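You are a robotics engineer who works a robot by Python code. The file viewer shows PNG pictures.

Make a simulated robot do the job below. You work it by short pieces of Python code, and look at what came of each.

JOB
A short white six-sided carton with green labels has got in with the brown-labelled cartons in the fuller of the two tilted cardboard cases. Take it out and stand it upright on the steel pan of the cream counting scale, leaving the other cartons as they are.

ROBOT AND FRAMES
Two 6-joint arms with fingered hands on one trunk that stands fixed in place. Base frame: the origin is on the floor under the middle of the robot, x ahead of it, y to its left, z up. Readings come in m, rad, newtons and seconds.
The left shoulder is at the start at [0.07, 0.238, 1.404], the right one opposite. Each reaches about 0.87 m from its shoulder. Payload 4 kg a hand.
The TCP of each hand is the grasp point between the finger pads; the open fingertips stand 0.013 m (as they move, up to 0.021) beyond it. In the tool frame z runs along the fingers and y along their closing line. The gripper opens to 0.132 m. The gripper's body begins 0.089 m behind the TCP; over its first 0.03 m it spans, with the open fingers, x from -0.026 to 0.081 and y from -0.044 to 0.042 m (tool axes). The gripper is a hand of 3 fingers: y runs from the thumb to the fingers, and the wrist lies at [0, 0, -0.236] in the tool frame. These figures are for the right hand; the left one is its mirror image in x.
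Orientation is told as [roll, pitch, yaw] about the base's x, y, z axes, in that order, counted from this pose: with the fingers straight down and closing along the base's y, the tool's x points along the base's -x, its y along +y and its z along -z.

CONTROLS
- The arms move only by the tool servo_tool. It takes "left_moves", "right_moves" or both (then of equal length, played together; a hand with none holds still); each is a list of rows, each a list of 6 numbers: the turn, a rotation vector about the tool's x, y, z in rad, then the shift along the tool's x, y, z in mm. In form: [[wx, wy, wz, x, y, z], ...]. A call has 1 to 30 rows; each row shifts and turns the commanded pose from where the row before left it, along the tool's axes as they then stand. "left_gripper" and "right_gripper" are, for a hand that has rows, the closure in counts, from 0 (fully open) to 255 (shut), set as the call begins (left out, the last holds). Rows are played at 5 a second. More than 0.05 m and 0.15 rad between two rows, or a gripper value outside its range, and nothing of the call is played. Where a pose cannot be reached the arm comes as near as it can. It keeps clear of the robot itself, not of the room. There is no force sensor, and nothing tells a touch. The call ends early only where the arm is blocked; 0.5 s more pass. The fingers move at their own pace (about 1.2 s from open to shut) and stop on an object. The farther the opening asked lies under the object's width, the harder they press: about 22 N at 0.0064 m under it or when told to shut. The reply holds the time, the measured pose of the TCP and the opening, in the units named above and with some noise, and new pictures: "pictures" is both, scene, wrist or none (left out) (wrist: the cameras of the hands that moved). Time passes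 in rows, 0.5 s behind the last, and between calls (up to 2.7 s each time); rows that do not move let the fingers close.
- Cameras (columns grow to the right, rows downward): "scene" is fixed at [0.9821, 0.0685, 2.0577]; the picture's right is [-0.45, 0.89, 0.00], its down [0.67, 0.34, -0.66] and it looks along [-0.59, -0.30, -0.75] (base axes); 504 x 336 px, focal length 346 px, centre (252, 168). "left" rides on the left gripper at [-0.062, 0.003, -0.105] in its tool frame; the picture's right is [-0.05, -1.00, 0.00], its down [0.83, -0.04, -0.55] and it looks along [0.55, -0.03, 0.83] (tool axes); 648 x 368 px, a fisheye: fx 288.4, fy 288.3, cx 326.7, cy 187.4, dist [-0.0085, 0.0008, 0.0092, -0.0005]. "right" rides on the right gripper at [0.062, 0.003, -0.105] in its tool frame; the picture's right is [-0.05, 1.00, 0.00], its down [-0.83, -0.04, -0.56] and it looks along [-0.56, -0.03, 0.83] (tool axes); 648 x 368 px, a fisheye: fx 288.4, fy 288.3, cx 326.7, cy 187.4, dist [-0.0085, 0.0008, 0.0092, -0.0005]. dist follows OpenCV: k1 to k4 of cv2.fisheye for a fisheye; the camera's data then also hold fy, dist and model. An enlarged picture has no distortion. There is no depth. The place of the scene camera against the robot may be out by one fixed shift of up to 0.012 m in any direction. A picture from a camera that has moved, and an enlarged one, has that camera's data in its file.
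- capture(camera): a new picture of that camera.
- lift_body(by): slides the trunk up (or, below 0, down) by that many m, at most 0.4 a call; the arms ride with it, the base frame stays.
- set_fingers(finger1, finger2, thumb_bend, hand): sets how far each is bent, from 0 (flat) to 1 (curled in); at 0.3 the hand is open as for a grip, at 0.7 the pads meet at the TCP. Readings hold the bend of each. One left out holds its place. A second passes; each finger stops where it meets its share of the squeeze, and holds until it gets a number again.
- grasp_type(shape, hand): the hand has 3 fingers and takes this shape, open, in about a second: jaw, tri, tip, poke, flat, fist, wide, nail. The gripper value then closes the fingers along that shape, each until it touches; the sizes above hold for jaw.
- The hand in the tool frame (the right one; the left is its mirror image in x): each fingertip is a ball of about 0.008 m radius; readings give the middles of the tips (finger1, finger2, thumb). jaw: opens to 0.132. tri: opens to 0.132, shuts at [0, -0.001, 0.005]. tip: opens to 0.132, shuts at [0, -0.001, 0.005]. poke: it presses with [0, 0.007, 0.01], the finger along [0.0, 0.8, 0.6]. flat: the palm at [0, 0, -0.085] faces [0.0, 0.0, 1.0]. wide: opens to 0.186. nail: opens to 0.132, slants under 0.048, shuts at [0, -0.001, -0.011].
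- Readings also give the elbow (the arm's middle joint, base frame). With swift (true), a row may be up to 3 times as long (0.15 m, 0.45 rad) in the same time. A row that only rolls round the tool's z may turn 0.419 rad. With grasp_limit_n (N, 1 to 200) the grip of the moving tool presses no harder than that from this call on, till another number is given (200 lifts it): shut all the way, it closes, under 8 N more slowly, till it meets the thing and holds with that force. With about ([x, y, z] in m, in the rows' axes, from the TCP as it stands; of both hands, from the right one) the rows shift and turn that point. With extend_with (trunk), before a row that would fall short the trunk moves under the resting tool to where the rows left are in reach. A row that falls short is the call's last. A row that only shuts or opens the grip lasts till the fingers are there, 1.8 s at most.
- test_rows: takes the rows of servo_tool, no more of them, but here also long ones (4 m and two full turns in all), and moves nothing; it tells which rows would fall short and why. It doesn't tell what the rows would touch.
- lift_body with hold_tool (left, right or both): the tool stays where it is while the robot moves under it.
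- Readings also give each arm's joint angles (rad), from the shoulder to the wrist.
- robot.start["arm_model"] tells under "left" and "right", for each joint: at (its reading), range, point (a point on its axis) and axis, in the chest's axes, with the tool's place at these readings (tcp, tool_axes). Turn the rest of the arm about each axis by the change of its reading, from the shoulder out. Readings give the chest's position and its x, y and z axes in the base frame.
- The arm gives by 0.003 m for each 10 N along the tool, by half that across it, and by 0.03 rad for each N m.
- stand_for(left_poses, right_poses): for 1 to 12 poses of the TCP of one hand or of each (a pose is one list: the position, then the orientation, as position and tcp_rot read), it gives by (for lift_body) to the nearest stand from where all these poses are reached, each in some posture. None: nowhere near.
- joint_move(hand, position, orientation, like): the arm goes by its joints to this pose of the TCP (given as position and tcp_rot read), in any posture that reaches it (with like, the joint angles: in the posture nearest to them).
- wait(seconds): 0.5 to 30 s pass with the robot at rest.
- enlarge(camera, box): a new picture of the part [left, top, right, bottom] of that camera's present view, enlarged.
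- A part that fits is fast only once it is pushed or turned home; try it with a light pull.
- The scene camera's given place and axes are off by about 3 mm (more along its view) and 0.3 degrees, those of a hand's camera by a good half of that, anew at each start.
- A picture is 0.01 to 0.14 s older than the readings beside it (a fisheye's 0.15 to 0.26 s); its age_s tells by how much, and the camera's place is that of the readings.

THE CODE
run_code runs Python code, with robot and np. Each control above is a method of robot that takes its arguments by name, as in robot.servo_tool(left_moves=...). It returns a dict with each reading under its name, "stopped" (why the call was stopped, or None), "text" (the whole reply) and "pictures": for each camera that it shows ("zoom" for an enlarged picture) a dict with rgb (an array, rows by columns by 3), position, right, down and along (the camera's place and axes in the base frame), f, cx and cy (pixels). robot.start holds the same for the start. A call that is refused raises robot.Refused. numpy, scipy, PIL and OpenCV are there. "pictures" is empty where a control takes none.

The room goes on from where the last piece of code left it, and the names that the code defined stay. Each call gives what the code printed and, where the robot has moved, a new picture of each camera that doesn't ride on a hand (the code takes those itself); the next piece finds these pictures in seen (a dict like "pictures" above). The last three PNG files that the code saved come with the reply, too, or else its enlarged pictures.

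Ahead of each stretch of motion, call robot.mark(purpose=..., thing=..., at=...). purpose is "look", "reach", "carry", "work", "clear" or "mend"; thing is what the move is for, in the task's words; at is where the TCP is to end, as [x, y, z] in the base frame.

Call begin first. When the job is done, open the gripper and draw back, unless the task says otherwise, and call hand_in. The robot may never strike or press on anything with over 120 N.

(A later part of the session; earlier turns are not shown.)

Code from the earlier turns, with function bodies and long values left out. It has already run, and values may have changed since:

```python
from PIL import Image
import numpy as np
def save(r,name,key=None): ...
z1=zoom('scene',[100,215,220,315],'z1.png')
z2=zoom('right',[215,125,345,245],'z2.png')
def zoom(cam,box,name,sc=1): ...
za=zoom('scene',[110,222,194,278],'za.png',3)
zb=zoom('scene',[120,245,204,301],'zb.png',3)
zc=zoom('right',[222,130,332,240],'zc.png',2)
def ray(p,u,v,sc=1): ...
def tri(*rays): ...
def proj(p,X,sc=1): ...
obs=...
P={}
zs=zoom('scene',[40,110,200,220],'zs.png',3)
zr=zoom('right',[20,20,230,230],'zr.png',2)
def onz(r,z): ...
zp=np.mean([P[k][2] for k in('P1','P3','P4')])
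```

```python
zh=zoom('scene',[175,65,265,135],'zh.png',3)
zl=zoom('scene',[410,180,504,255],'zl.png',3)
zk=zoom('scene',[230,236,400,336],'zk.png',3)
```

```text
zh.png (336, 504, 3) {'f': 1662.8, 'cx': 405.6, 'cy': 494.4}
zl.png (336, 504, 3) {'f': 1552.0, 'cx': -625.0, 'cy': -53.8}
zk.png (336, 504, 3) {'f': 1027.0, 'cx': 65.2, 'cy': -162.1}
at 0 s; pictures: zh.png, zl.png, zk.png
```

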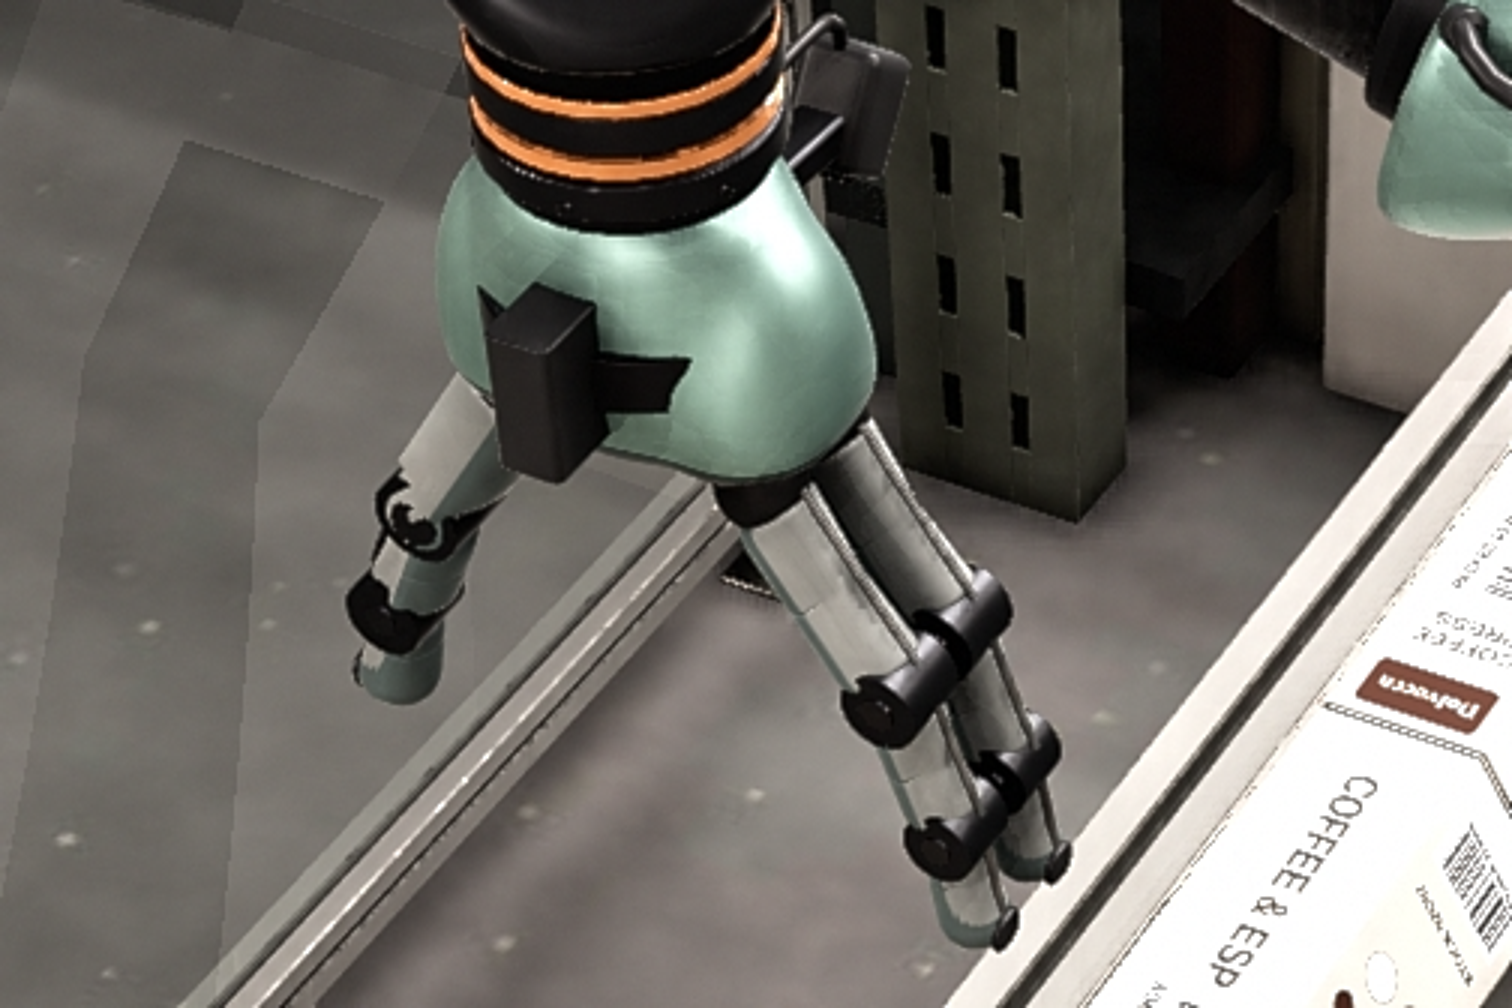

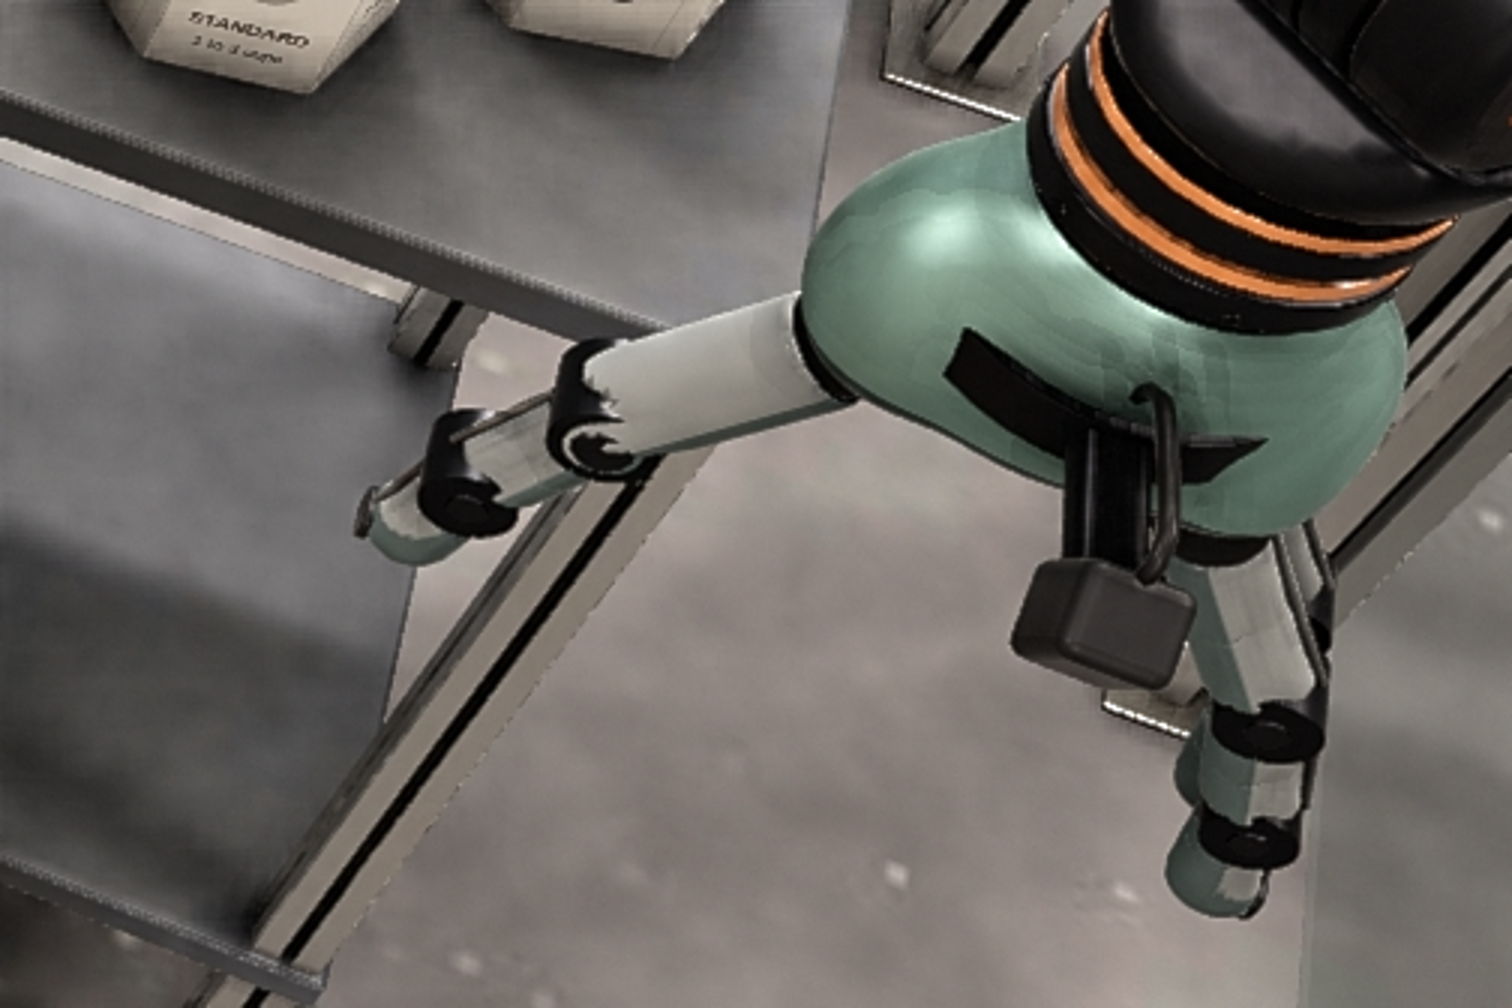

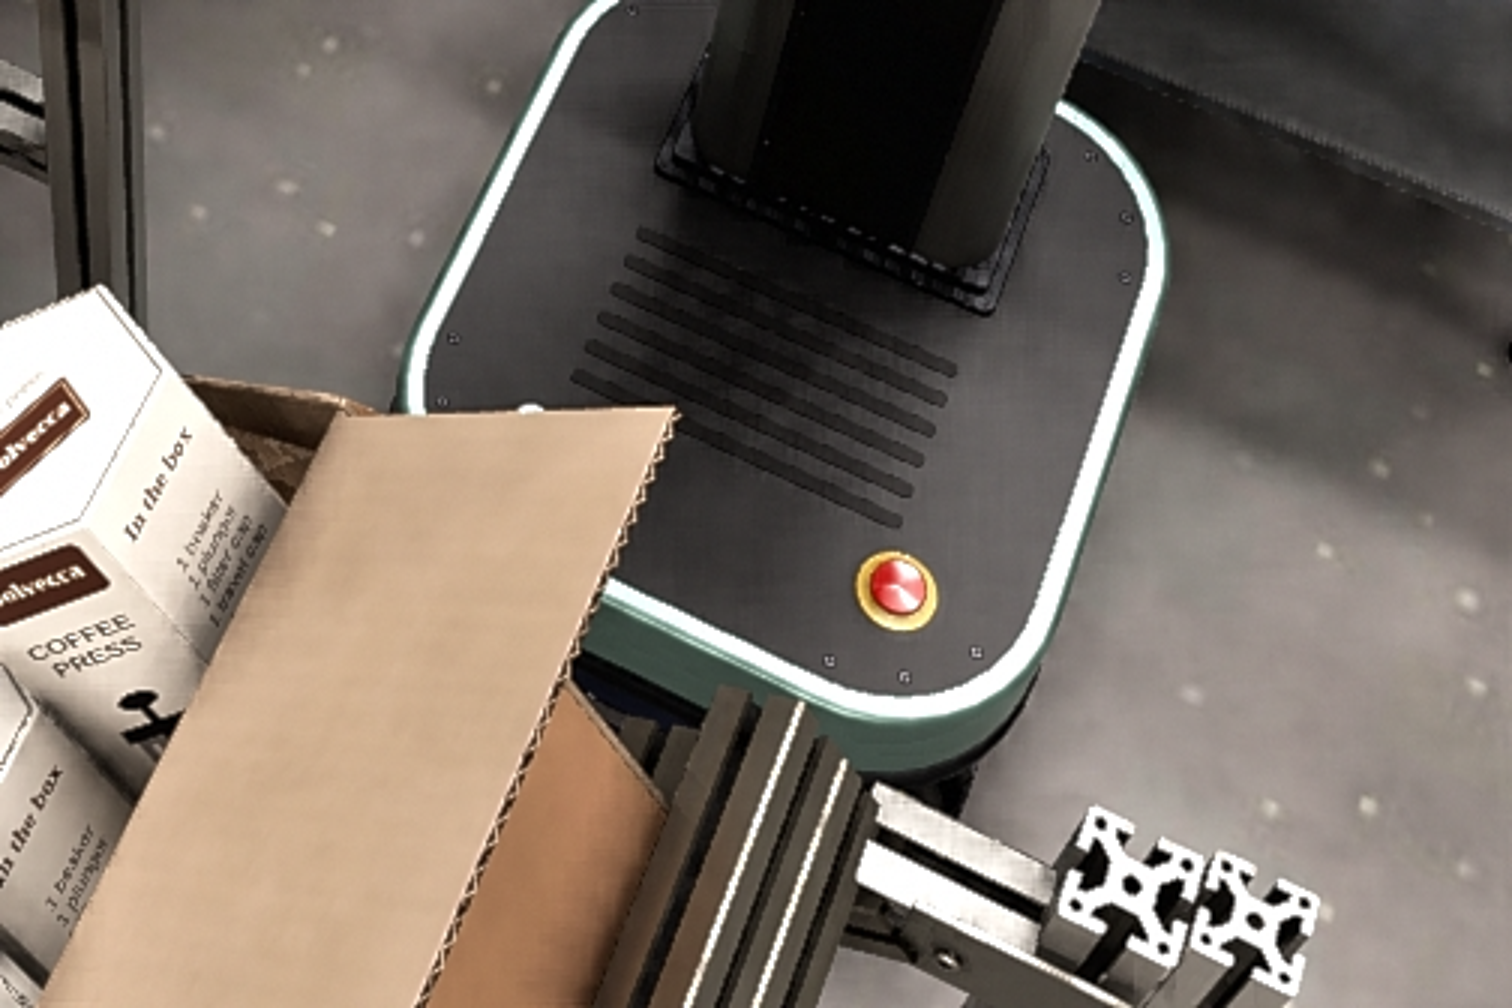

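```python
from scipy.spatial.transform import Rotation as Rot
R0=np.diag([-1.,1,-1])
def Rtool(rpy): return Rot.from_euler('xyz',rpy).as_matrix()@R0
def rpy_of(R): return Rot.from_matrix(R@R0.T).as_euler('xyz')
st=robot.start
pR=np.array(st['right_position']);RR=Rtool(st['right_tcp_rot'])
def onx(r,x):
    o,d=r; return o+d*(x-o[0])/d[0]
for n,uv,dx in [('f tip',(968,915),0.012),('f dip',(935,850),0.021),('f pip',(875,712),0.022),('f base',(745,495),0.02),('t tip',(402,672),0),('t dip',(378,610),0.010),('t pip',(410,522),0.012),('t base',(490,400),0.0)]:
    X=onx(ray(zh,*uv,3),pR[0]+dx); print(n,RR.T@(X-pR))
pL=np.array(st['left_position']);RL=Rtool(st['left_tcp_rot'])
for n,uv,dx in [('f tip',(1212,875),0.012),('f dip',(1250,842),0.021),('f pip',(1268,732),0.022),('t tip',(410,525),0),('t dip',(470,510),0.010),('t pip',(597,450),0.012),('t base',(830,340),0.0)]:
    X=onx(ray(zl,*uv,3),pL[0]+dx); print('L',n,RL.T@(X-pL))
for k,o in {'flap tip near':((za,700,162,3),(zc,257,308,2)),'case corner':((za,1178,622,3),(zc,808,48,2)),'side flap corner':((za,1174,595,3),(zc,790,25,2)),
 'flap tip far':((z1,22,293,1),(z2,259,634,1)),'bolt':((za,113,600,3),(zc,110,948,2)),
 'rail L':((zs,1308,848,3),(zr,975,933,2))}.items():
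    P[k],e=tri(*[ray(*x) for x in o]); print(k,P[k],np.array(e))
```

```text
f tip [-0.012   0.0675  0.0099]
f dip [-0.021   0.0658 -0.0146]
f pip [-0.0219  0.0543 -0.0473]
f base [-0.0198  0.0267 -0.0898]
t tip [-0.     -0.0798  0.0093]
t dip [-0.01   -0.0755 -0.0167]
t pip [-0.0119 -0.0619 -0.0462]
t base [ 0.0001 -0.0463 -0.0743]
L f tip [-0.0119  0.0733  0.0127]
L f dip [-0.0209  0.0693 -0.0114]
L f pip [-0.0219  0.0574 -0.0438]
L t tip [-0.0001 -0.0769  0.0122]
L t dip [-0.0101 -0.072  -0.0106]
L t pip [-0.012  -0.06   -0.0427]
L t base [ 0.     -0.0349 -0.0802]
flap tip near [ 0.5377 -0.6092  0.874 ] [0.0002 0.0002]
case corner [ 0.5378 -0.5088  0.7487] [0.0002 0.0002]
side flap corner [ 0.5323 -0.513   0.7481] [0.0005 0.0005]
flap tip far [ 0.8477 -0.6078  0.8772] [0.0006 0.0006]
bolt [ 0.6804 -0.656   0.8943] [0.0138 0.0138]
rail L [ 0.3542 -0.596   0.8443] [0.0018 0.0018]
at 0 s; pictures: none, as the robot has not moved
```

```python
from scipy.optimize import least_squares
am=st['arm_model']['right']
q0=np.array(am['at']);rng=np.array(am['range']);pts=np.array(am['point']);axs=np.array(am['axis'])
chest=np.array(st['chest position']);CA=np.array(st['chest axes']).T
def fk(q,dz=0):
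    R=np.eye(3);t=np.zeros(3);J=[]
    for i in range(7):
        J.append(R@pts[i]+t)
        if i==2: continue
        a=axs[i]/np.linalg.norm(axs[i])
        Ri=Rot.from_rotvec(a*(q[i]-q0[i])).as_matrix()
        t=R@(pts[i]-Ri@pts[i])+t;R=R@Ri
    c=chest+[0,0,dz]
    return c+CA@(R@np.array(am['tcp'])+t),CA@R@np.array(am['tool_axes']).T,[c+CA@j for j in J]
idx=[0,1,3,4,5,6]
def ik(p,R,qi,dz=0):
    def f(x):
        q=np.zeros(7);q[idx]=x
        pp,Rr,_=fk(q,dz)
        return np.r_[pp-p,0.3*Rot.from_matrix(Rr@R.T).as_rotvec()]
    s=least_squares(f,np.clip(np.array(qi)[idx],rng[idx,0]+1e-4,rng[idx,1]-1e-4),bounds=(rng[idx,0],rng[idx,1]))
    q=np.zeros(7);q[idx]=s.x
    return q,np.linalg.norm(s.fun)
print(fk(q0)[:2])
# prism fit
def prism(x):
    Rm=Rot.from_rotvec(x[3:6]).as_matrix();T=x[:3];s_,L=x[6:8];o={}
    for k,a in zip('CBAFED',range(0,360,60)):
        v=Rm@np.array([np.cos(np.radians(a)),np.sin(np.radians(a)),0])*s_
        o[k]=T+v;o[k.lower()]=T+v-L*Rm[:,2]
    return o,Rm
ob=dict(obs);ob['c']=((zb,703,850,3),)
def res(x):
    o,_=prism(x);r=[]
    for k,vs in ob.items():
        for (pp,u_,v_,sc) in vs:
            oo,d=ray(pp,u_,v_,sc);r+=list(np.cross(o[k]-oo,d))
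    return r
sol=least_squares(res,[0.626,-0.6,0.956,0.66,0,0,0.061,0.224]);V,Rm=prism(sol.x)
T=sol.x[:3];u=Rm[:,2];side,L=sol.x[6:8];print(T,u,side,L,np.abs(sol.fun).max())
vA=(V['A']-T)/side
pan=np.array([0.374,-0.881,1.031])
for sg in(1,-1):
  for tilt in (0,20):
    a=np.radians(tilt)
    zt=-vA*np.cos(a)-u*np.sin(a); xt=sg*(u*np.cos(a)-vA*np.sin(a)); Rg=np.c_[xt,np.cross(zt,xt),zt]
    pg=T-0.085*u+0.017*vA
    for dz in(0,-0.1):
        sols=[]
        for k in range(25):
            q,e=ik(pg,Rg,q0 if k==0 else np.random.uniform(rng[:,0],rng[:,1]),dz)
            if e<1e-4 and not any(np.allclose(q,s_,atol=0.01) for s_ in sols): sols.append(q)
        for q in sols: print(sg,tilt,dz,q.round(2),fk(q,dz)[2][3].round(2))
```

```text
(array([ 0.3053, -0.3936,  1.3626]), array([[-1.    , -0.0001,  0.0003],
       [-0.0001,  1.    , -0.0001],
       [-0.0003, -0.0001, -1.    ]]))
[ 0.6264 -0.6003  0.9562] [-0.029  -0.6084  0.7931] 0.061260736346630484 0.22457425841271317 0.0008872173210755126
1 0 0 [ 0.36  0.26  0.    0.94 -0.8  -0.79 -2.96] [ 0.21 -0.32  1.12]
1 0 0 [0.36 0.26 0.   0.94 2.34 0.79 0.18] [ 0.21 -0.32  1.12]
1 0 -0.1 [ 0.3   0.33  0.    1.35  2.59  1.05 -0.09] [ 0.19 -0.34  1.02]
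1 20 0 [ 0.37  0.4   0.    1.06 -0.1  -0.89  2.84] [ 0.2  -0.36  1.14]
1 20 -0.1 [ 0.35  0.49  0.    1.38  0.02 -1.18  2.8 ] [ 0.19 -0.39  1.05]
-1 0 0 [ 0.36  0.26  0.    0.94 -0.8  -0.79  0.18] [ 0.21 -0.32  1.12]
-1 0 0 [ 0.36  0.26  0.    0.94  2.35  0.79 -2.96] [ 0.21 -0.32  1.12]
-1 0 -0.1 [ 0.3   0.33  0.    1.35 -0.55 -1.05 -0.09] [ 0.19 -0.34  1.02]
-1 20 0 [ 0.37  0.4   0.    1.06 -0.1  -0.89 -0.3 ] [ 0.2  -0.36  1.14]
-1 20 -0.1 [ 0.35  0.49  0.    1.37  0.02 -1.18 -0.35] [ 0.19 -0.39  1.05]
at 0 s; pictures: none, as the robot has not moved
```

```python
def Rplace(yaw,sg,tilt):
    a=np.radians(tilt);h=np.array([np.cos(yaw),np.sin(yaw),0]);up=np.array([0,0,1.])
    zt=h*np.cos(a)-up*np.sin(a);xt=sg*(up*np.cos(a)+h*np.sin(a));return np.c_[xt,np.cross(zt,xt),zt],h
for sg in(1,-1):
  for tilt in (0,20):
    for yaw in (-40,-65,-85):
        Rp,h=Rplace(np.radians(yaw),sg,tilt)
        pp=pan+[0,0,L-0.085]-0.017*h
        sols=[]
        for k in range(15):
            q,e=ik(pp,Rp,q0 if k==0 else np.random.uniform(rng[:,0],rng[:,1]),0)
            if e<1e-4 and not any(np.allclose(q,s_,atol=0.01) for s_ in sols): sols.append(q)
        for q in sols: print(sg,tilt,yaw,q.round(2),fk(q,0)[2][3].round(2))
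z5=zoom('scene',[170,100,320,235],'z5.png',3)
z6=zoom('scene',[170,240,320,336],'z6.png',3)
z7=zoom('right',[360,140,520,310],'z7.png',2)
```

```text
1 0 -85 [-1.13  1.95  0.    1.34 -2.83  1.32  1.06] [ 0.19 -0.54  1.43]
1 0 -85 [-0.25  1.19  0.    1.34  2.72  1.28  0.34] [ 0.07 -0.54  1.28]
1 0 -85 [-0.25  1.19  0.    1.34 -0.42 -1.28 -2.8 ] [ 0.07 -0.54  1.28]
-1 0 -85 [-0.25  1.19  0.    1.34 -0.42 -1.28  0.34] [ 0.07 -0.54  1.28]
-1 0 -85 [-1.13  1.95  0.    1.34 -2.83  1.32 -2.08] [ 0.19 -0.54  1.43]
z5.png (336, 504, 3) {'f': 862.2, 'cx': 269.4, 'cy': 169.2}
z6.png (336, 504, 3) {'f': 1164.0, 'cx': 275.5, 'cy': -228.5}
z7.png (648, 648, 3) {'f': 869.0, 'cx': -101.5, 'cy': 171.8}
at 0 s; pictures: z5.png, z6.png, z7.png
```

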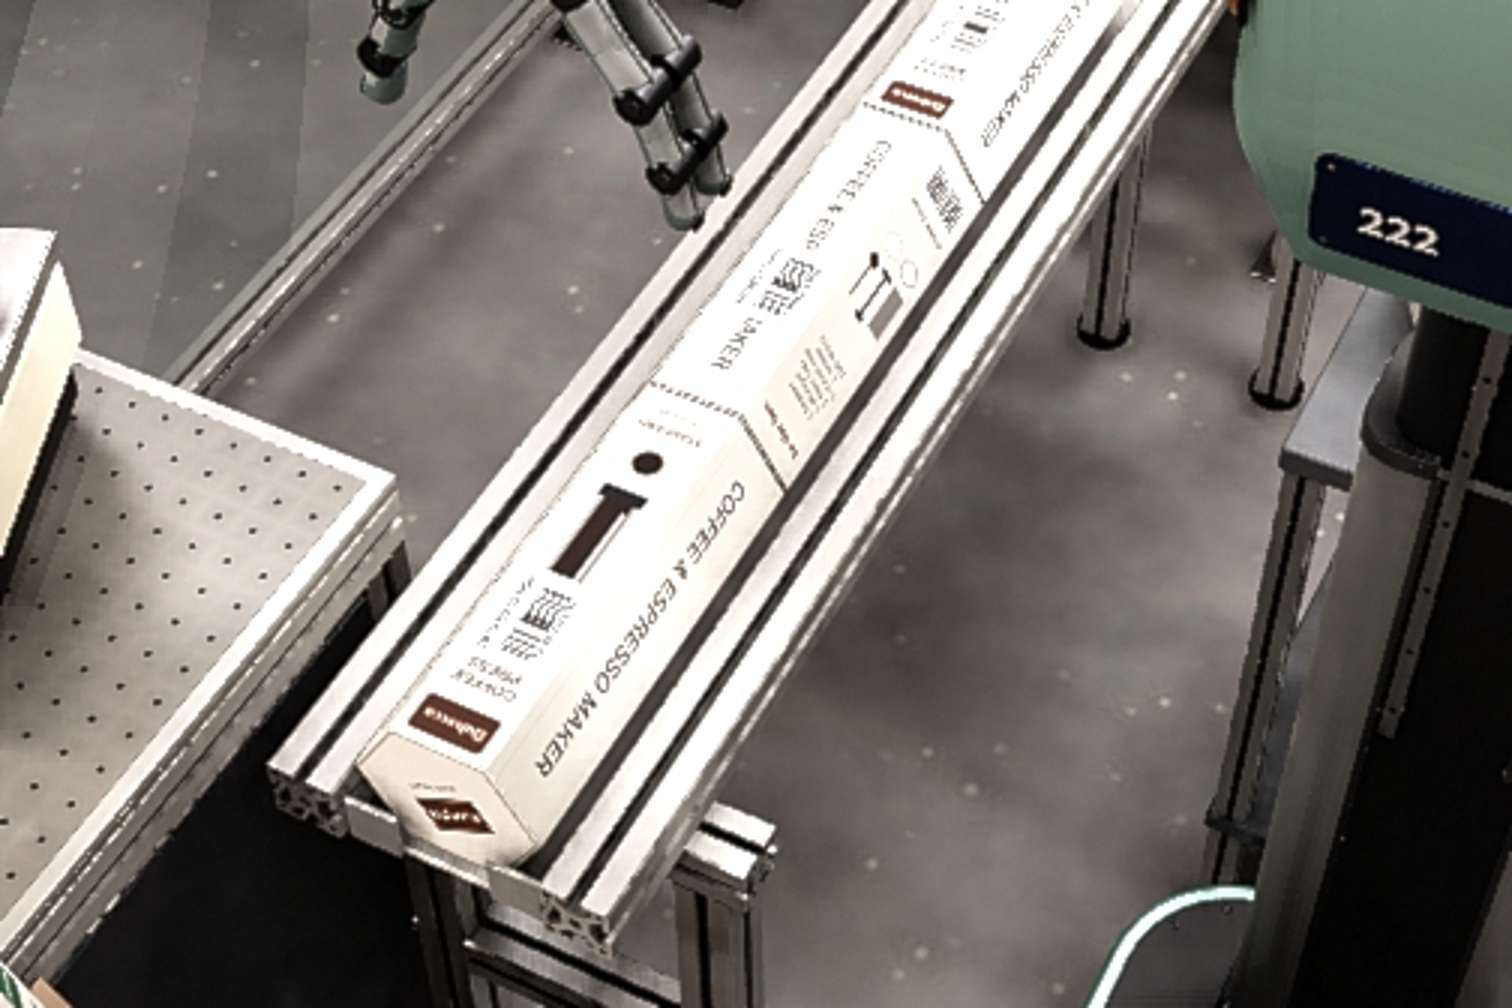

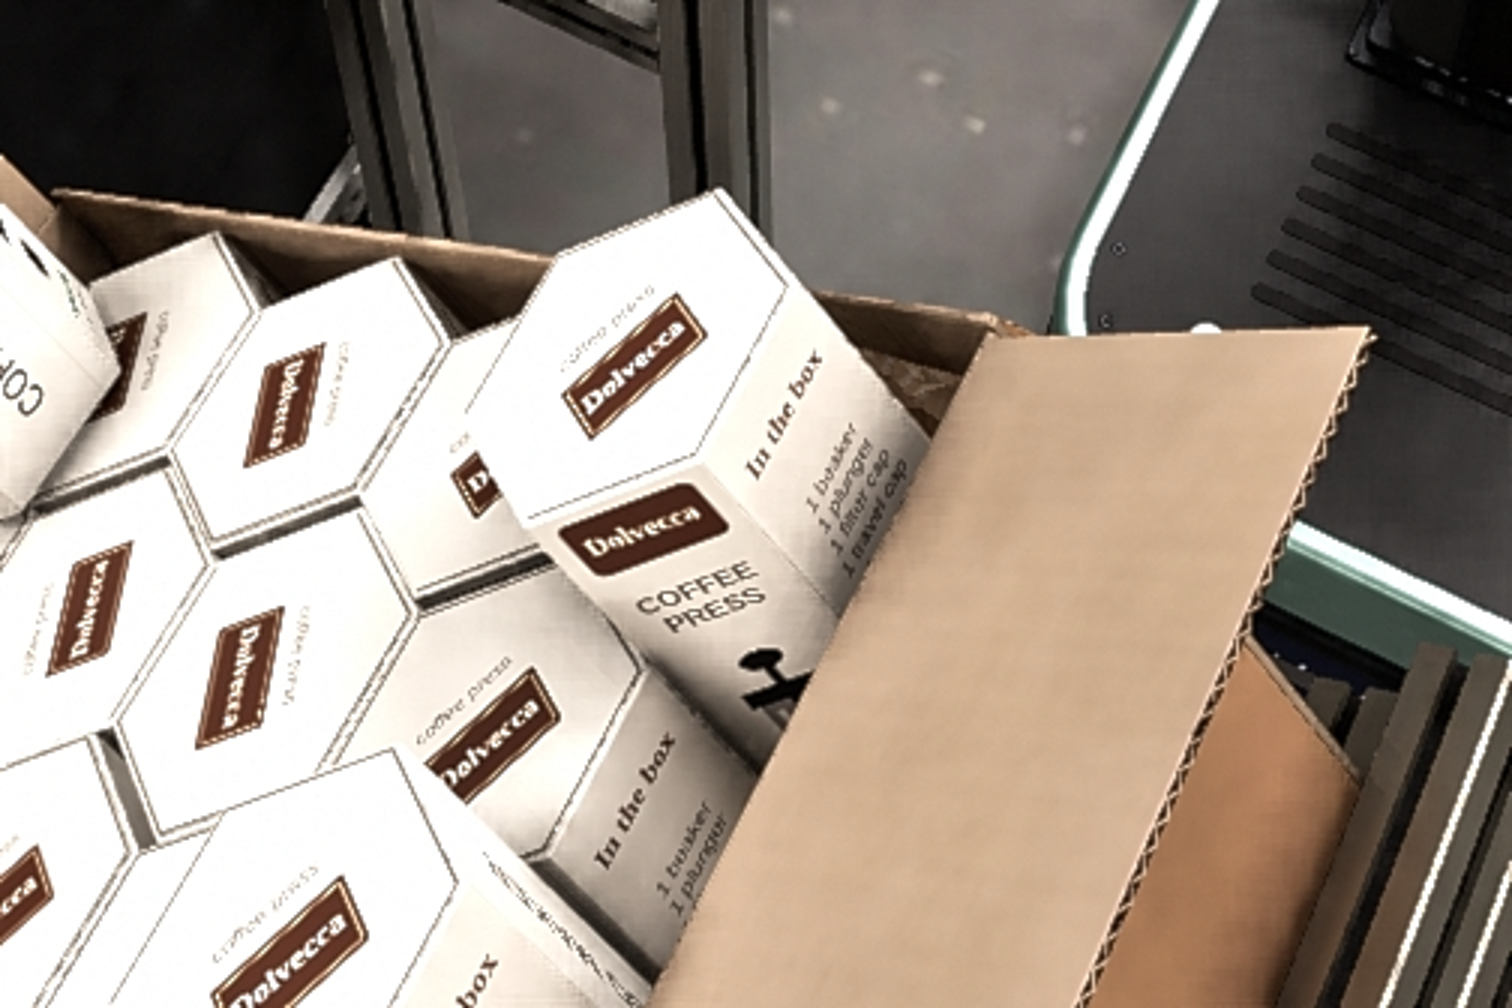

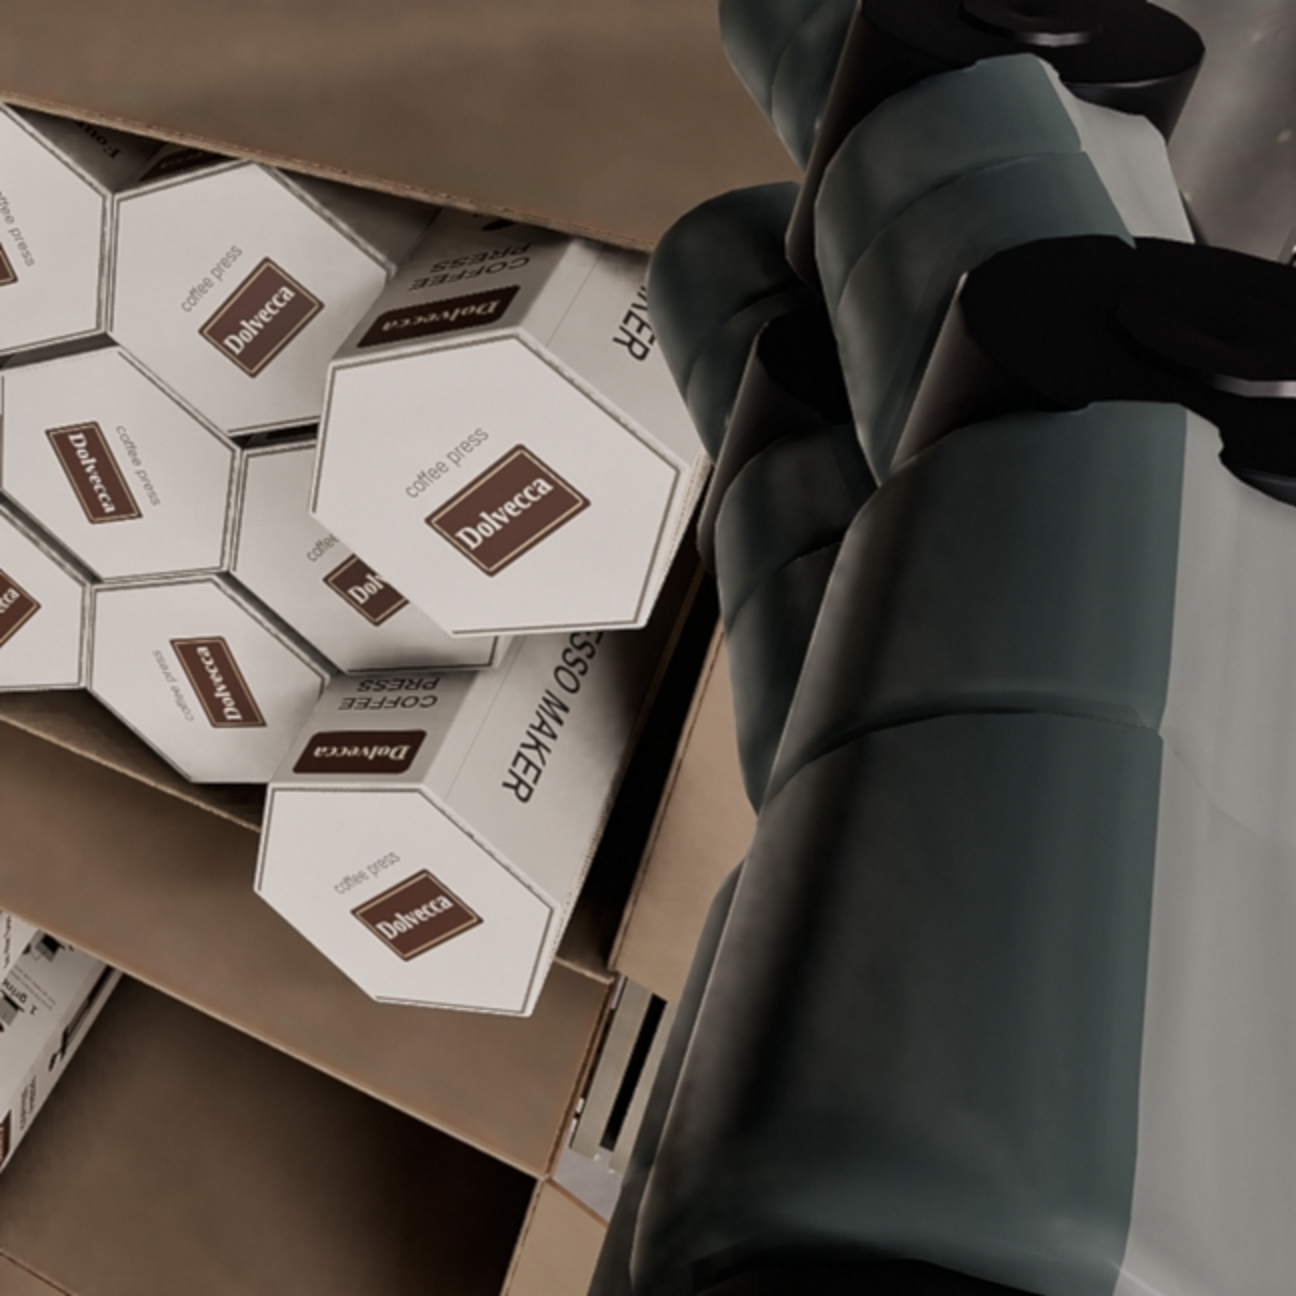

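```python
for k,o in {'pc1':((z6,720,187,3),(z7,522,330,2)),'pc2':((z6,556,253,3),(z7,330,364,2)),'pc3':((z6,792,283,3),(z7,688,465,2)),'pc4':((z6,700,463,3),(z7,645,628,2)),
 'railc1':((z5,743,412,3),(zr,1050,437,2)),'railc0':((z5,487,770,3),(zr,1100,920,2)),'railR':((z5,610,918,3),(zr,1183,922,2))}.items():
    P[k],e=tri(*[ray(*x) for x in o]); print(k,P[k],np.array(e))
from scipy.spatial.transform import Slerp
def Rgr(sg,tilt):
    a=np.radians(tilt)
    zt=-vA*np.cos(a)-u*np.sin(a); xt=sg*(u*np.cos(a)-vA*np.sin(a)); return np.c_[xt,np.cross(zt,xt),zt]
for sg in (1,-1):
    Rg=Rgr(sg,0);pg=T-0.075*u+0.017*vA;ppre=pg+0.10*vA
    sl=Slerp([0,1],Rot.from_matrix([RR,Rg]));q=q0.copy()
    print('sg',sg)
    for t in np.linspace(0,1,21):
        q,e=ik(pR+(ppre-pR)*t,sl(t).as_matrix(),q)
        if round(t*20)%2==0: print(round(t,2),q.round(2),round(e,4),fk(q)[2][3].round(2),fk(q)[2][5].round(2))
for yaw in (-80,-90,-100,-110):
  for dz in (0,0.05):
    Rp,h=Rplace(np.radians(yaw),1,0)
    q,e=ik(pan+[0,0,L-0.075]-0.017*h,Rp,[0,1,0,1.3,2.6,1.2,0.3],dz);print(yaw,dz,q.round(2),round(e,4))
```

```text
pc1 [ 0.5352 -0.1952  1.0408] [0.001 0.001]
pc2 [ 0.5661 -0.2395  1.0099] [0.0009 0.0009]
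pc3 [ 0.5654 -0.1529  1.0694] [0.0016 0.0016]
pc4 [ 0.628  -0.1514  1.0701] [0.0011 0.0011]
railc1 [ 0.0454 -0.4525  0.9141] [0.0012 0.0012]
railc0 [ 0.3378 -0.4539  0.9092] [0.0004 0.0004]
railR [ 0.355  -0.3725  0.8434] [0.0009 0.0009]
sg 1
0.0 [ 0.54  1.86  0.    2.19 -1.03  1.85  2.19] 0.0 [ 0.05 -0.54  1.5 ] [ 0.31 -0.39  1.6 ]
0.1 [ 0.27  2.08  0.    2.21 -1.09  1.59  1.96] 0.0 [ 0.06 -0.52  1.56] [ 0.34 -0.37  1.56]
0.2 [ 0.03  2.28  0.    2.22 -1.15  1.34  1.82] 0.0 [ 0.09 -0.48  1.61] [ 0.37 -0.36  1.51]
0.3 [-0.2   2.46  0.    2.21 -1.23  1.12  1.75] 0.0 [ 0.15 -0.44  1.64] [ 0.39 -0.34  1.46]
0.4 [-0.39  2.57  0.    2.19 -1.38  0.97  1.75] 0.0059 [ 0.2  -0.41  1.64] [ 0.4  -0.33  1.41]
0.5 [-0.54  2.57  0.    2.17 -1.63  0.92  1.79] 0.0221 [ 0.23 -0.41  1.62] [ 0.41 -0.33  1.36]
0.6 [-0.7   2.57  0.    2.13 -1.9   0.9   1.84] 0.0376 [ 0.27 -0.41  1.59] [ 0.41 -0.33  1.31]
0.7 [-0.86  2.57  0.    2.08 -2.17  0.9   1.89] 0.0522 [ 0.29 -0.41  1.56] [ 0.4  -0.34  1.27]
0.8 [-1.01  2.57  0.    2.   -2.42  0.92  1.91] 0.066 [ 0.31 -0.41  1.52] [ 0.4  -0.36  1.22]
0.9 [-1.15  2.57  0.    1.9  -2.63  0.93  1.9 ] 0.0795 [ 0.33 -0.41  1.48] [ 0.4  -0.37  1.18]
1.0 [-1.15  2.57  0.    1.86 -2.7   0.89  1.75] 0.1058 [ 0.33 -0.41  1.48] [ 0.41 -0.38  1.18]
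sg -1
0.0 [ 0.54  1.86  0.    2.19 -1.03  1.85  2.19] 0.0 [ 0.05 -0.54  1.5 ] [ 0.31 -0.39  1.6 ]
0.1 [ 0.56  1.57  0.    2.24 -1.3   1.97  2.41] 0.0104 [ 0.09 -0.56  1.42] [ 0.32 -0.39  1.56]
0.2 [ 0.41  1.57  0.    2.29 -1.49  1.83  2.52] 0.0207 [ 0.1  -0.56  1.41] [ 0.33 -0.37  1.52]
0.3 [ 0.24  1.57  0.    2.32 -1.71  1.68  2.67] 0.0242 [ 0.1  -0.56  1.41] [ 0.34 -0.36  1.47]
0.4 [ 0.05  1.57  0.    2.35 -1.95  1.53  2.85] 0.0197 [ 0.1  -0.56  1.4 ] [ 0.35 -0.36  1.42]
0.5 [-0.11  1.49  0.    2.34 -2.24  1.45  3.  ] 0.0066 [ 0.1  -0.56  1.38] [ 0.34 -0.36  1.36]
0.6 [-0.07  1.    0.    2.28 -2.68  1.64  2.82] 0.0 [ 0.09 -0.51  1.23] [ 0.35 -0.35  1.31]
0.7 [-0.1   0.87  0.    2.17 -2.86  1.52  2.84] 0.0216 [ 0.08 -0.48  1.19] [ 0.36 -0.36  1.26]
0.8 [-0.12  0.87  0.    2.05 -2.86  1.36  2.92] 0.063 [ 0.08 -0.48  1.19] [ 0.38 -0.39  1.24]
0.9 [-0.08  0.81  0.    1.89 -2.86  1.23  2.95] 0.1052 [ 0.08 -0.47  1.18] [ 0.39 -0.42  1.21]
1.0 [-0.01  0.73  0.    1.7  -2.86  1.08  2.95] 0.1463 [ 0.1  -0.45  1.16] [ 0.41 -0.45  1.17]
-80 0 [-0.49  1.39  0.    1.41  2.86  1.27  0.55] 0.0018
-80 0.05 [-0.27  1.12  0.    1.29  2.6   1.16  0.43] 0.0
-90 0 [-0.11  1.12  0.    1.3   2.68  1.33  0.23] 0.0
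-90 0.05 [-0.01  0.97  0.    1.16  2.5   1.24  0.25] 0.0
-100 0 [0.19 0.95 0.   1.12 2.48 1.38 0.08] 0.0
-100 0.05 [0.25 0.85 0.   0.96 2.35 1.3  0.18] 0.0
-110 0 [0.48 0.82 0.   0.84 2.27 1.41 0.06] 0.0
-110 0.05 [0.57 0.74 0.   0.6  2.14 1.32 0.22] 0.0
at 0 s; pictures: none, as the robot has not moved
```

```python
for sg,seed in ((1,[0.3,0.3,0,1,2.3,0.8,0.2]),(-1,[0.3,0.3,0,1,-0.8,-0.8,0.2])):
    Rg=Rgr(sg,0);pg=T-0.075*u+0.017*vA;ppre=pg+0.11*vA
    qp,e=ik(ppre,Rg,seed);print('sg',sg,ppre,qp.round(2),e)
    for t in np.linspace(0,1,11):
        q=q0+(qp-q0)*t;p_,R_,J=fk(q)
        print(round(t,1),'tcp',p_.round(3),'z',R_[:,2].round(2),'x',R_[:,0].round(2),'elb',J[3].round(2),'wr',J[5].round(2))
    q=qp
    for t in np.linspace(0,1,4):
        q,e=ik(ppre+(pg-ppre)*t,Rg,q);print('  app',q.round(2),round(e,4))
    print(robot.stand_for(right_poses=[list(ppre)+list(rpy_of(Rg)),list(pg)+list(rpy_of(Rg)),list(pan+[0,0.017,L-0.075])+list(rpy_of(Rplace(np.radians(-95),sg,0)[0]))]).get('text'))
```

```text
sg 1 [ 0.5653 -0.4662  0.9623] [ 0.1   0.18  0.    1.54  2.42  1.09 -0.03] 5.486812301460361e-12
0.0 tcp [ 0.305 -0.394  1.363] z [ 0. -0. -1.] x [-1. -0. -0.] elb [ 0.05 -0.55  1.49] wr [ 0.31 -0.39  1.6 ]
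0.1 tcp [ 0.29  -0.309  1.366] z [-0.19  0.46 -0.87] x [-0.94 -0.35  0.02] elb [ 0.08 -0.56  1.44] wr [ 0.33 -0.42  1.57]
0.2 tcp [ 0.273 -0.253  1.415] z [-0.38  0.77 -0.51] x [-0.82 -0.54 -0.2 ] elb [ 0.11 -0.56  1.4 ] wr [ 0.36 -0.44  1.54]
0.3 tcp [ 0.269 -0.247  1.489] z [-0.52  0.85 -0.01] x [-0.74 -0.45 -0.49] elb [ 0.13 -0.55  1.35] wr [ 0.39 -0.45  1.49]
0.4 tcp [ 0.288 -0.295  1.556] z [-0.54  0.68  0.49] x [-0.75 -0.14 -0.64] elb [ 0.14 -0.53  1.3 ] wr [ 0.42 -0.46  1.44]
0.5 tcp [ 0.333 -0.384  1.582] z [-0.44  0.3   0.85] x [-0.83  0.24 -0.51] elb [ 0.15 -0.51  1.25] wr [ 0.44 -0.46  1.38]
0.6 tcp [ 0.397 -0.486  1.547] z [-0.23 -0.18  0.96] x [-0.87  0.47 -0.12] elb [ 0.16 -0.48  1.21] wr [ 0.45 -0.44  1.32]
0.7 tcp [ 0.467 -0.568  1.445] z [ 0.02 -0.61  0.79] x [-0.81  0.45  0.37] elb [ 0.16 -0.44  1.17] wr [ 0.46 -0.42  1.26]
0.8 tcp [ 0.524 -0.6    1.293] z [ 0.26 -0.87  0.41] x [-0.62  0.17  0.76] elb [ 0.15 -0.39  1.13] wr [ 0.46 -0.39  1.2 ]
0.9 tcp [ 0.559 -0.566  1.12 ] z [ 0.42 -0.9  -0.07] x [-0.34 -0.23  0.91] elb [ 0.14 -0.35  1.11] wr [ 0.46 -0.35  1.14]
1.0 tcp [ 0.565 -0.466  0.962] z [ 0.5  -0.7  -0.52] x [-0.03 -0.61  0.79] elb [ 0.13 -0.29  1.09] wr [ 0.45 -0.3   1.08]
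  app [ 0.1   0.18  0.    1.54  2.42  1.09 -0.03] 0.0
  app [0.17 0.22 0.   1.38 2.43 1.01 0.02] 0.0
  app [0.25 0.25 0.   1.2  2.42 0.91 0.08] 0.0
  app [0.36 0.27 0.   0.98 2.38 0.8  0.15] 0.0
solution.py:74: UserWarning: Gimbal lock detected. Setting third angle to zero since it is not possible to uniquely determine all angles.
by: -0.1
sg -1 [ 0.5653 -0.4662  0.9623] [ 0.1   0.18  0.    1.54 -0.72 -1.09 -0.03] 5.748129755480584e-12
0.0 tcp [ 0.305 -0.394  1.363] z [ 0. -0. -1.] x [-1. -0. -0.] elb [ 0.05 -0.55  1.49] wr [ 0.31 -0.39  1.6 ]
0.1 tcp [ 0.376 -0.33   1.356] z [ 0.18  0.37 -0.91] x [-0.95 -0.18 -0.26] elb [ 0.08 -0.56  1.44] wr [ 0.33 -0.42  1.57]
0.2 tcp [ 0.442 -0.279  1.377] z [ 0.33  0.66 -0.67] x [-0.81 -0.16 -0.56] elb [ 0.11 -0.56  1.4 ] wr [ 0.36 -0.44  1.54]
0.3 tcp [ 0.504 -0.257  1.412] z [ 0.48  0.81 -0.33] x [-0.61  0.03 -0.79] elb [ 0.13 -0.55  1.35] wr [ 0.39 -0.45  1.49]
0.4 tcp [ 0.563 -0.271  1.443] z [0.62 0.78 0.01] x [-0.37  0.31 -0.88] elb [ 0.14 -0.53  1.3 ] wr [ 0.42 -0.46  1.44]
0.5 tcp [ 0.616 -0.317  1.449] z [0.76 0.58 0.28] x [-0.11  0.54 -0.83] elb [ 0.15 -0.51  1.25] wr [ 0.44 -0.46  1.38]
0.6 tcp [ 0.659 -0.382  1.415] z [0.88 0.27 0.4 ] x [ 0.14  0.66 -0.74] elb [ 0.16 -0.48  1.21] wr [ 0.45 -0.44  1.32]
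0.7 tcp [ 0.682 -0.446  1.338] z [ 0.94 -0.09  0.34] x [ 0.32  0.66 -0.68] elb [ 0.16 -0.44  1.17] wr [ 0.46 -0.42  1.26]
0.8 tcp [ 0.676 -0.491  1.224] z [ 0.9  -0.41  0.12] x [ 0.37  0.6  -0.71] elb [ 0.15 -0.39  1.13] wr [ 0.46 -0.39  1.2 ]
0.9 tcp [ 0.638 -0.5    1.091] z [ 0.76 -0.62 -0.19] x [ 0.27  0.57 -0.78] elb [ 0.14 -0.35  1.11] wr [ 0.46 -0.35  1.14]
1.0 tcp [ 0.565 -0.466  0.962] z [ 0.5  -0.7  -0.52] x [ 0.03  0.61 -0.79] elb [ 0.13 -0.29  1.09] wr [ 0.45 -0.3   1.08]
  app [ 0.1   0.18  0.    1.54 -0.72 -1.09 -0.03] 0.0
  app [ 0.17  0.22  0.    1.38 -0.71 -1.01  0.02] 0.0
  app [ 0.25  0.25  0.    1.2  -0.72 -0.91  0.08] 0.0
  app [ 0.36  0.27  0.    0.98 -0.76 -0.8   0.15] 0.0
by: -0.1
at 0 s; pictures: scene
```

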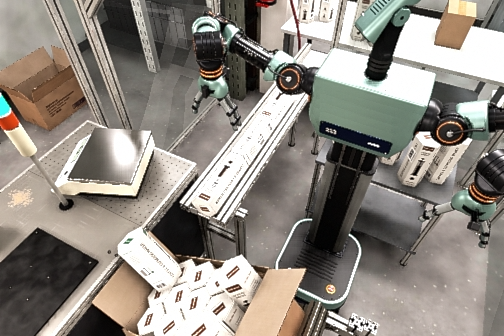

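```python
import warnings; warnings.filterwarnings('ignore')
def pose(p,R): return [float(v) for v in list(p)+list(rpy_of(R))]
sg=-1;Rg=Rgr(sg,0);pg=T-0.075*u+0.017*vA
for n,ps in {'pre.11':pose(pg+0.11*vA,Rg),'pre.07':pose(pg+0.07*vA,Rg),'pre up':pose(pg+0.04*vA+0.12*u,Rg),'g':pose(pg,Rg),
  'place95':pose(pan+[0,0.017,L-0.075],Rplace(np.radians(-95),sg,0)[0]),'place100':pose(pan+[0,0.017,L-0.075],Rplace(np.radians(-100),sg,0)[0]),
  'place105':pose(pan+[0,0.017,L-0.075],Rplace(np.radians(-105),sg,0)[0])}.items():
    print(n,robot.stand_for(right_poses=[ps])['text'], np.abs(Rtool(ps[3:])-Rg).max().round(3))
def rows_from(p0,R0_,poses):
    rows=[];p=np.array(p0);R=R0_
    for pn,Rn in poses:
        rows.append([float(v) for v in np.r_[Rot.from_matrix(R.T@Rn).as_rotvec(),1000*R.T@(pn-p)]]);p,R=pn,Rn
    return rows
ppre=pg+0.07*vA
qp,e=ik(ppre,Rg,[0.3,0.3,0,1,-0.8,-0.8,0.2])
poses=[fk(q0+(qp-q0)*t)[:2] for t in np.linspace(0,1,30)[1:]]
rows=rows_from(pR,RR,poses)
print(np.max([np.linalg.norm(r_[:3]) for r_ in rows]),np.max([np.linalg.norm(r_[3:]) for r_ in rows]))
r=robot.test_rows(right_moves=rows);print(r)
```

```text
pre.11 by: 0.0 0.0
pre.07 by: -0.1 0.0
pre up by: -0.1 0.0
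g by: -0.2 0.0
place95 by: -0.1 0.608
place100 by: -0.2 0.672
place105 by: -0.2 0.757
0.1675734825718366 54.456846923365056
{'stopped': None, 'text': 'every row is in reach\nright fingertips at the last pose, as now bent (base frame): [[0.652, -0.462, 0.956], [0.651, -0.476, 0.975], [0.522, -0.525, 0.918]]', 'every row is in reach': '', 'right fingertips at the last pose, as now bent (base frame)': [[0.652, -0.462, 0.956], [0.651, -0.476, 0.975], [0.522, -0.525, 0.918]], 'pictures': {}}
at 0 s; pictures: scene
```

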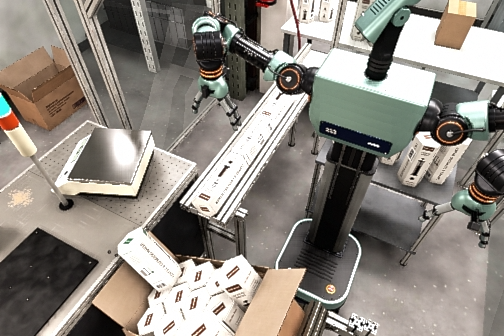

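```python
hand_pts=np.array([[0.012,0.074,0.005],[-0.012,0.074,0.005],[0,-0.075,0.004],[0,0.07,-0.016],[0,-0.072,-0.014],[0,0.058,-0.047],[0,-0.06,-0.045],[0,0,-0.095],[0.07,0,-0.1],[0.07,0,-0.13],[0,0,-0.17],[0,0,-0.236]])
hand_r=np.array([.008,.008,.008,.02,.012,.022,.014,.012,.022,.022,.045,.06])
def sd_prism(X,T,Rm,side,L):
    l=(X-T)@Rm
    ns=np.array([[np.cos(a),np.sin(a)] for a in np.radians(np.arange(30,390,60))])
    dr=(l[:,:2]@ns.T).max(1)-side*np.sqrt(3)/2
    dz=np.maximum(l[:,2],-L-l[:,2])
    return np.where((dr>0)&(dz>0),np.hypot(dr,dz),np.maximum(dr,dz))
Tpc=(P['pc2']+P['pc3'])/2+np.array([0.031,0,0])
def clear(p,R):
    X=p+hand_pts@R.T
    return (sd_prism(X,T,Rm,side,L)-hand_r).min(),(sd_prism(X,Tpc,Rm,side,0.29)-hand_r).min()
SG=0.08
pg=T-SG*u+0.017*vA;ppre=pg+0.075*vA
qp,e=ik(ppre,Rg,[0.3,0.3,0,1,-0.8,-0.8,0.2])
ts=np.linspace(0,1,25)
def bez(x,ts):
    c1=np.zeros(7);c2=np.zeros(7);c1[idx]=x[:6];c2[idx]=x[6:]
    return [(1-t)**3*q0+3*t*(1-t)**2*c1+3*t*t*(1-t)*c2+t**3*qp for t in ts]
def cost(x):
    qs=bez(x,ts);F=[fk(q)[:2] for q in qs];r=[]
    for i in range(1,len(qs)):
        r+=list((F[i][0]-F[i-1][0])/0.04)+list(Rot.from_matrix(F[i-1][1].T@F[i][1]).as_rotvec()/0.15)+list((qs[i]-qs[i-1])/0.2)
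        r.append(3*(qs[i][4]-qs[i-1][4])/0.2)
        c=clear(*F[i]);need=0.03+0.25*(1-ts[i])
        r+=[max(0,need-c[0])*60,max(0,0.08-c[1])*60]
    return r
s2=least_squares(cost,np.r_[(q0+(qp-q0)/3)[idx],(q0+(qp-q0)*2/3)[idx]],max_nfev=25)
for t,q in zip(ts[::2],bez(s2.x,ts[::2])):
    p_,R_,J=fk(q);print(round(t,2),q.round(2),p_.round(3),R_[:,2].round(2),np.round(clear(p_,R_),3))
```

```text
0.0 [ 0.56  1.83  0.    2.19 -1.04  1.88  2.2 ] [ 0.305 -0.394  1.363] [ 0. -0. -1.] [0.458 0.398]
0.08 [ 0.37  1.88  0.    1.98 -1.02  1.62  2.03] [ 0.38  -0.408  1.353] [ 0.11  0.18 -0.98] [0.389 0.372]
0.17 [ 0.2   1.87  0.    1.83 -1.01  1.36  1.85] [ 0.45  -0.426  1.329] [ 0.25  0.29 -0.92] [0.316 0.348]
0.25 [ 0.05  1.82  0.    1.74 -0.99  1.1   1.66] [ 0.508 -0.441  1.294] [ 0.41  0.36 -0.84] [0.273 0.319]
0.33 [-0.08  1.73  0.    1.69 -0.96  0.83  1.46] [ 0.552 -0.453  1.253] [ 0.56  0.4  -0.73] [0.229 0.291]
0.42 [-0.17  1.6   0.    1.67 -0.94  0.58  1.26] [ 0.581 -0.465  1.214] [ 0.71  0.39 -0.58] [0.19  0.264]
0.5 [-0.24  1.45  0.    1.67 -0.91  0.33  1.06] [ 0.597 -0.481  1.181] [ 0.85  0.32 -0.43] [0.158 0.244]
0.58 [-0.27  1.27  0.    1.67 -0.88  0.08  0.86] [ 0.602 -0.503  1.153] [ 0.95  0.16 -0.28] [0.133 0.238]
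0.67 [-0.27  1.07  0.    1.67 -0.85 -0.16  0.67] [ 0.596 -0.531  1.125] [ 0.98 -0.06 -0.16] [0.113 0.246]
0.75 [-0.22  0.86  0.    1.66 -0.82 -0.39  0.49] [ 0.583 -0.558  1.091] [ 0.94 -0.32 -0.12] [0.098 0.237]
0.83 [-0.14  0.64  0.    1.61 -0.78 -0.61  0.32] [ 0.569 -0.57   1.046] [ 0.82 -0.55 -0.17] [0.07  0.213]
0.92 [-0.01  0.42  0.    1.52 -0.75 -0.81  0.16] [ 0.565 -0.55   0.991] [ 0.66 -0.68 -0.32] [0.043 0.165]
1.0 [ 0.17  0.21  0.    1.38 -0.72 -1.    0.03] [ 0.583 -0.488  0.94 ] [ 0.5  -0.7  -0.52] [0.051 0.082]
at 0 s; pictures: none, as the robot has not moved
```

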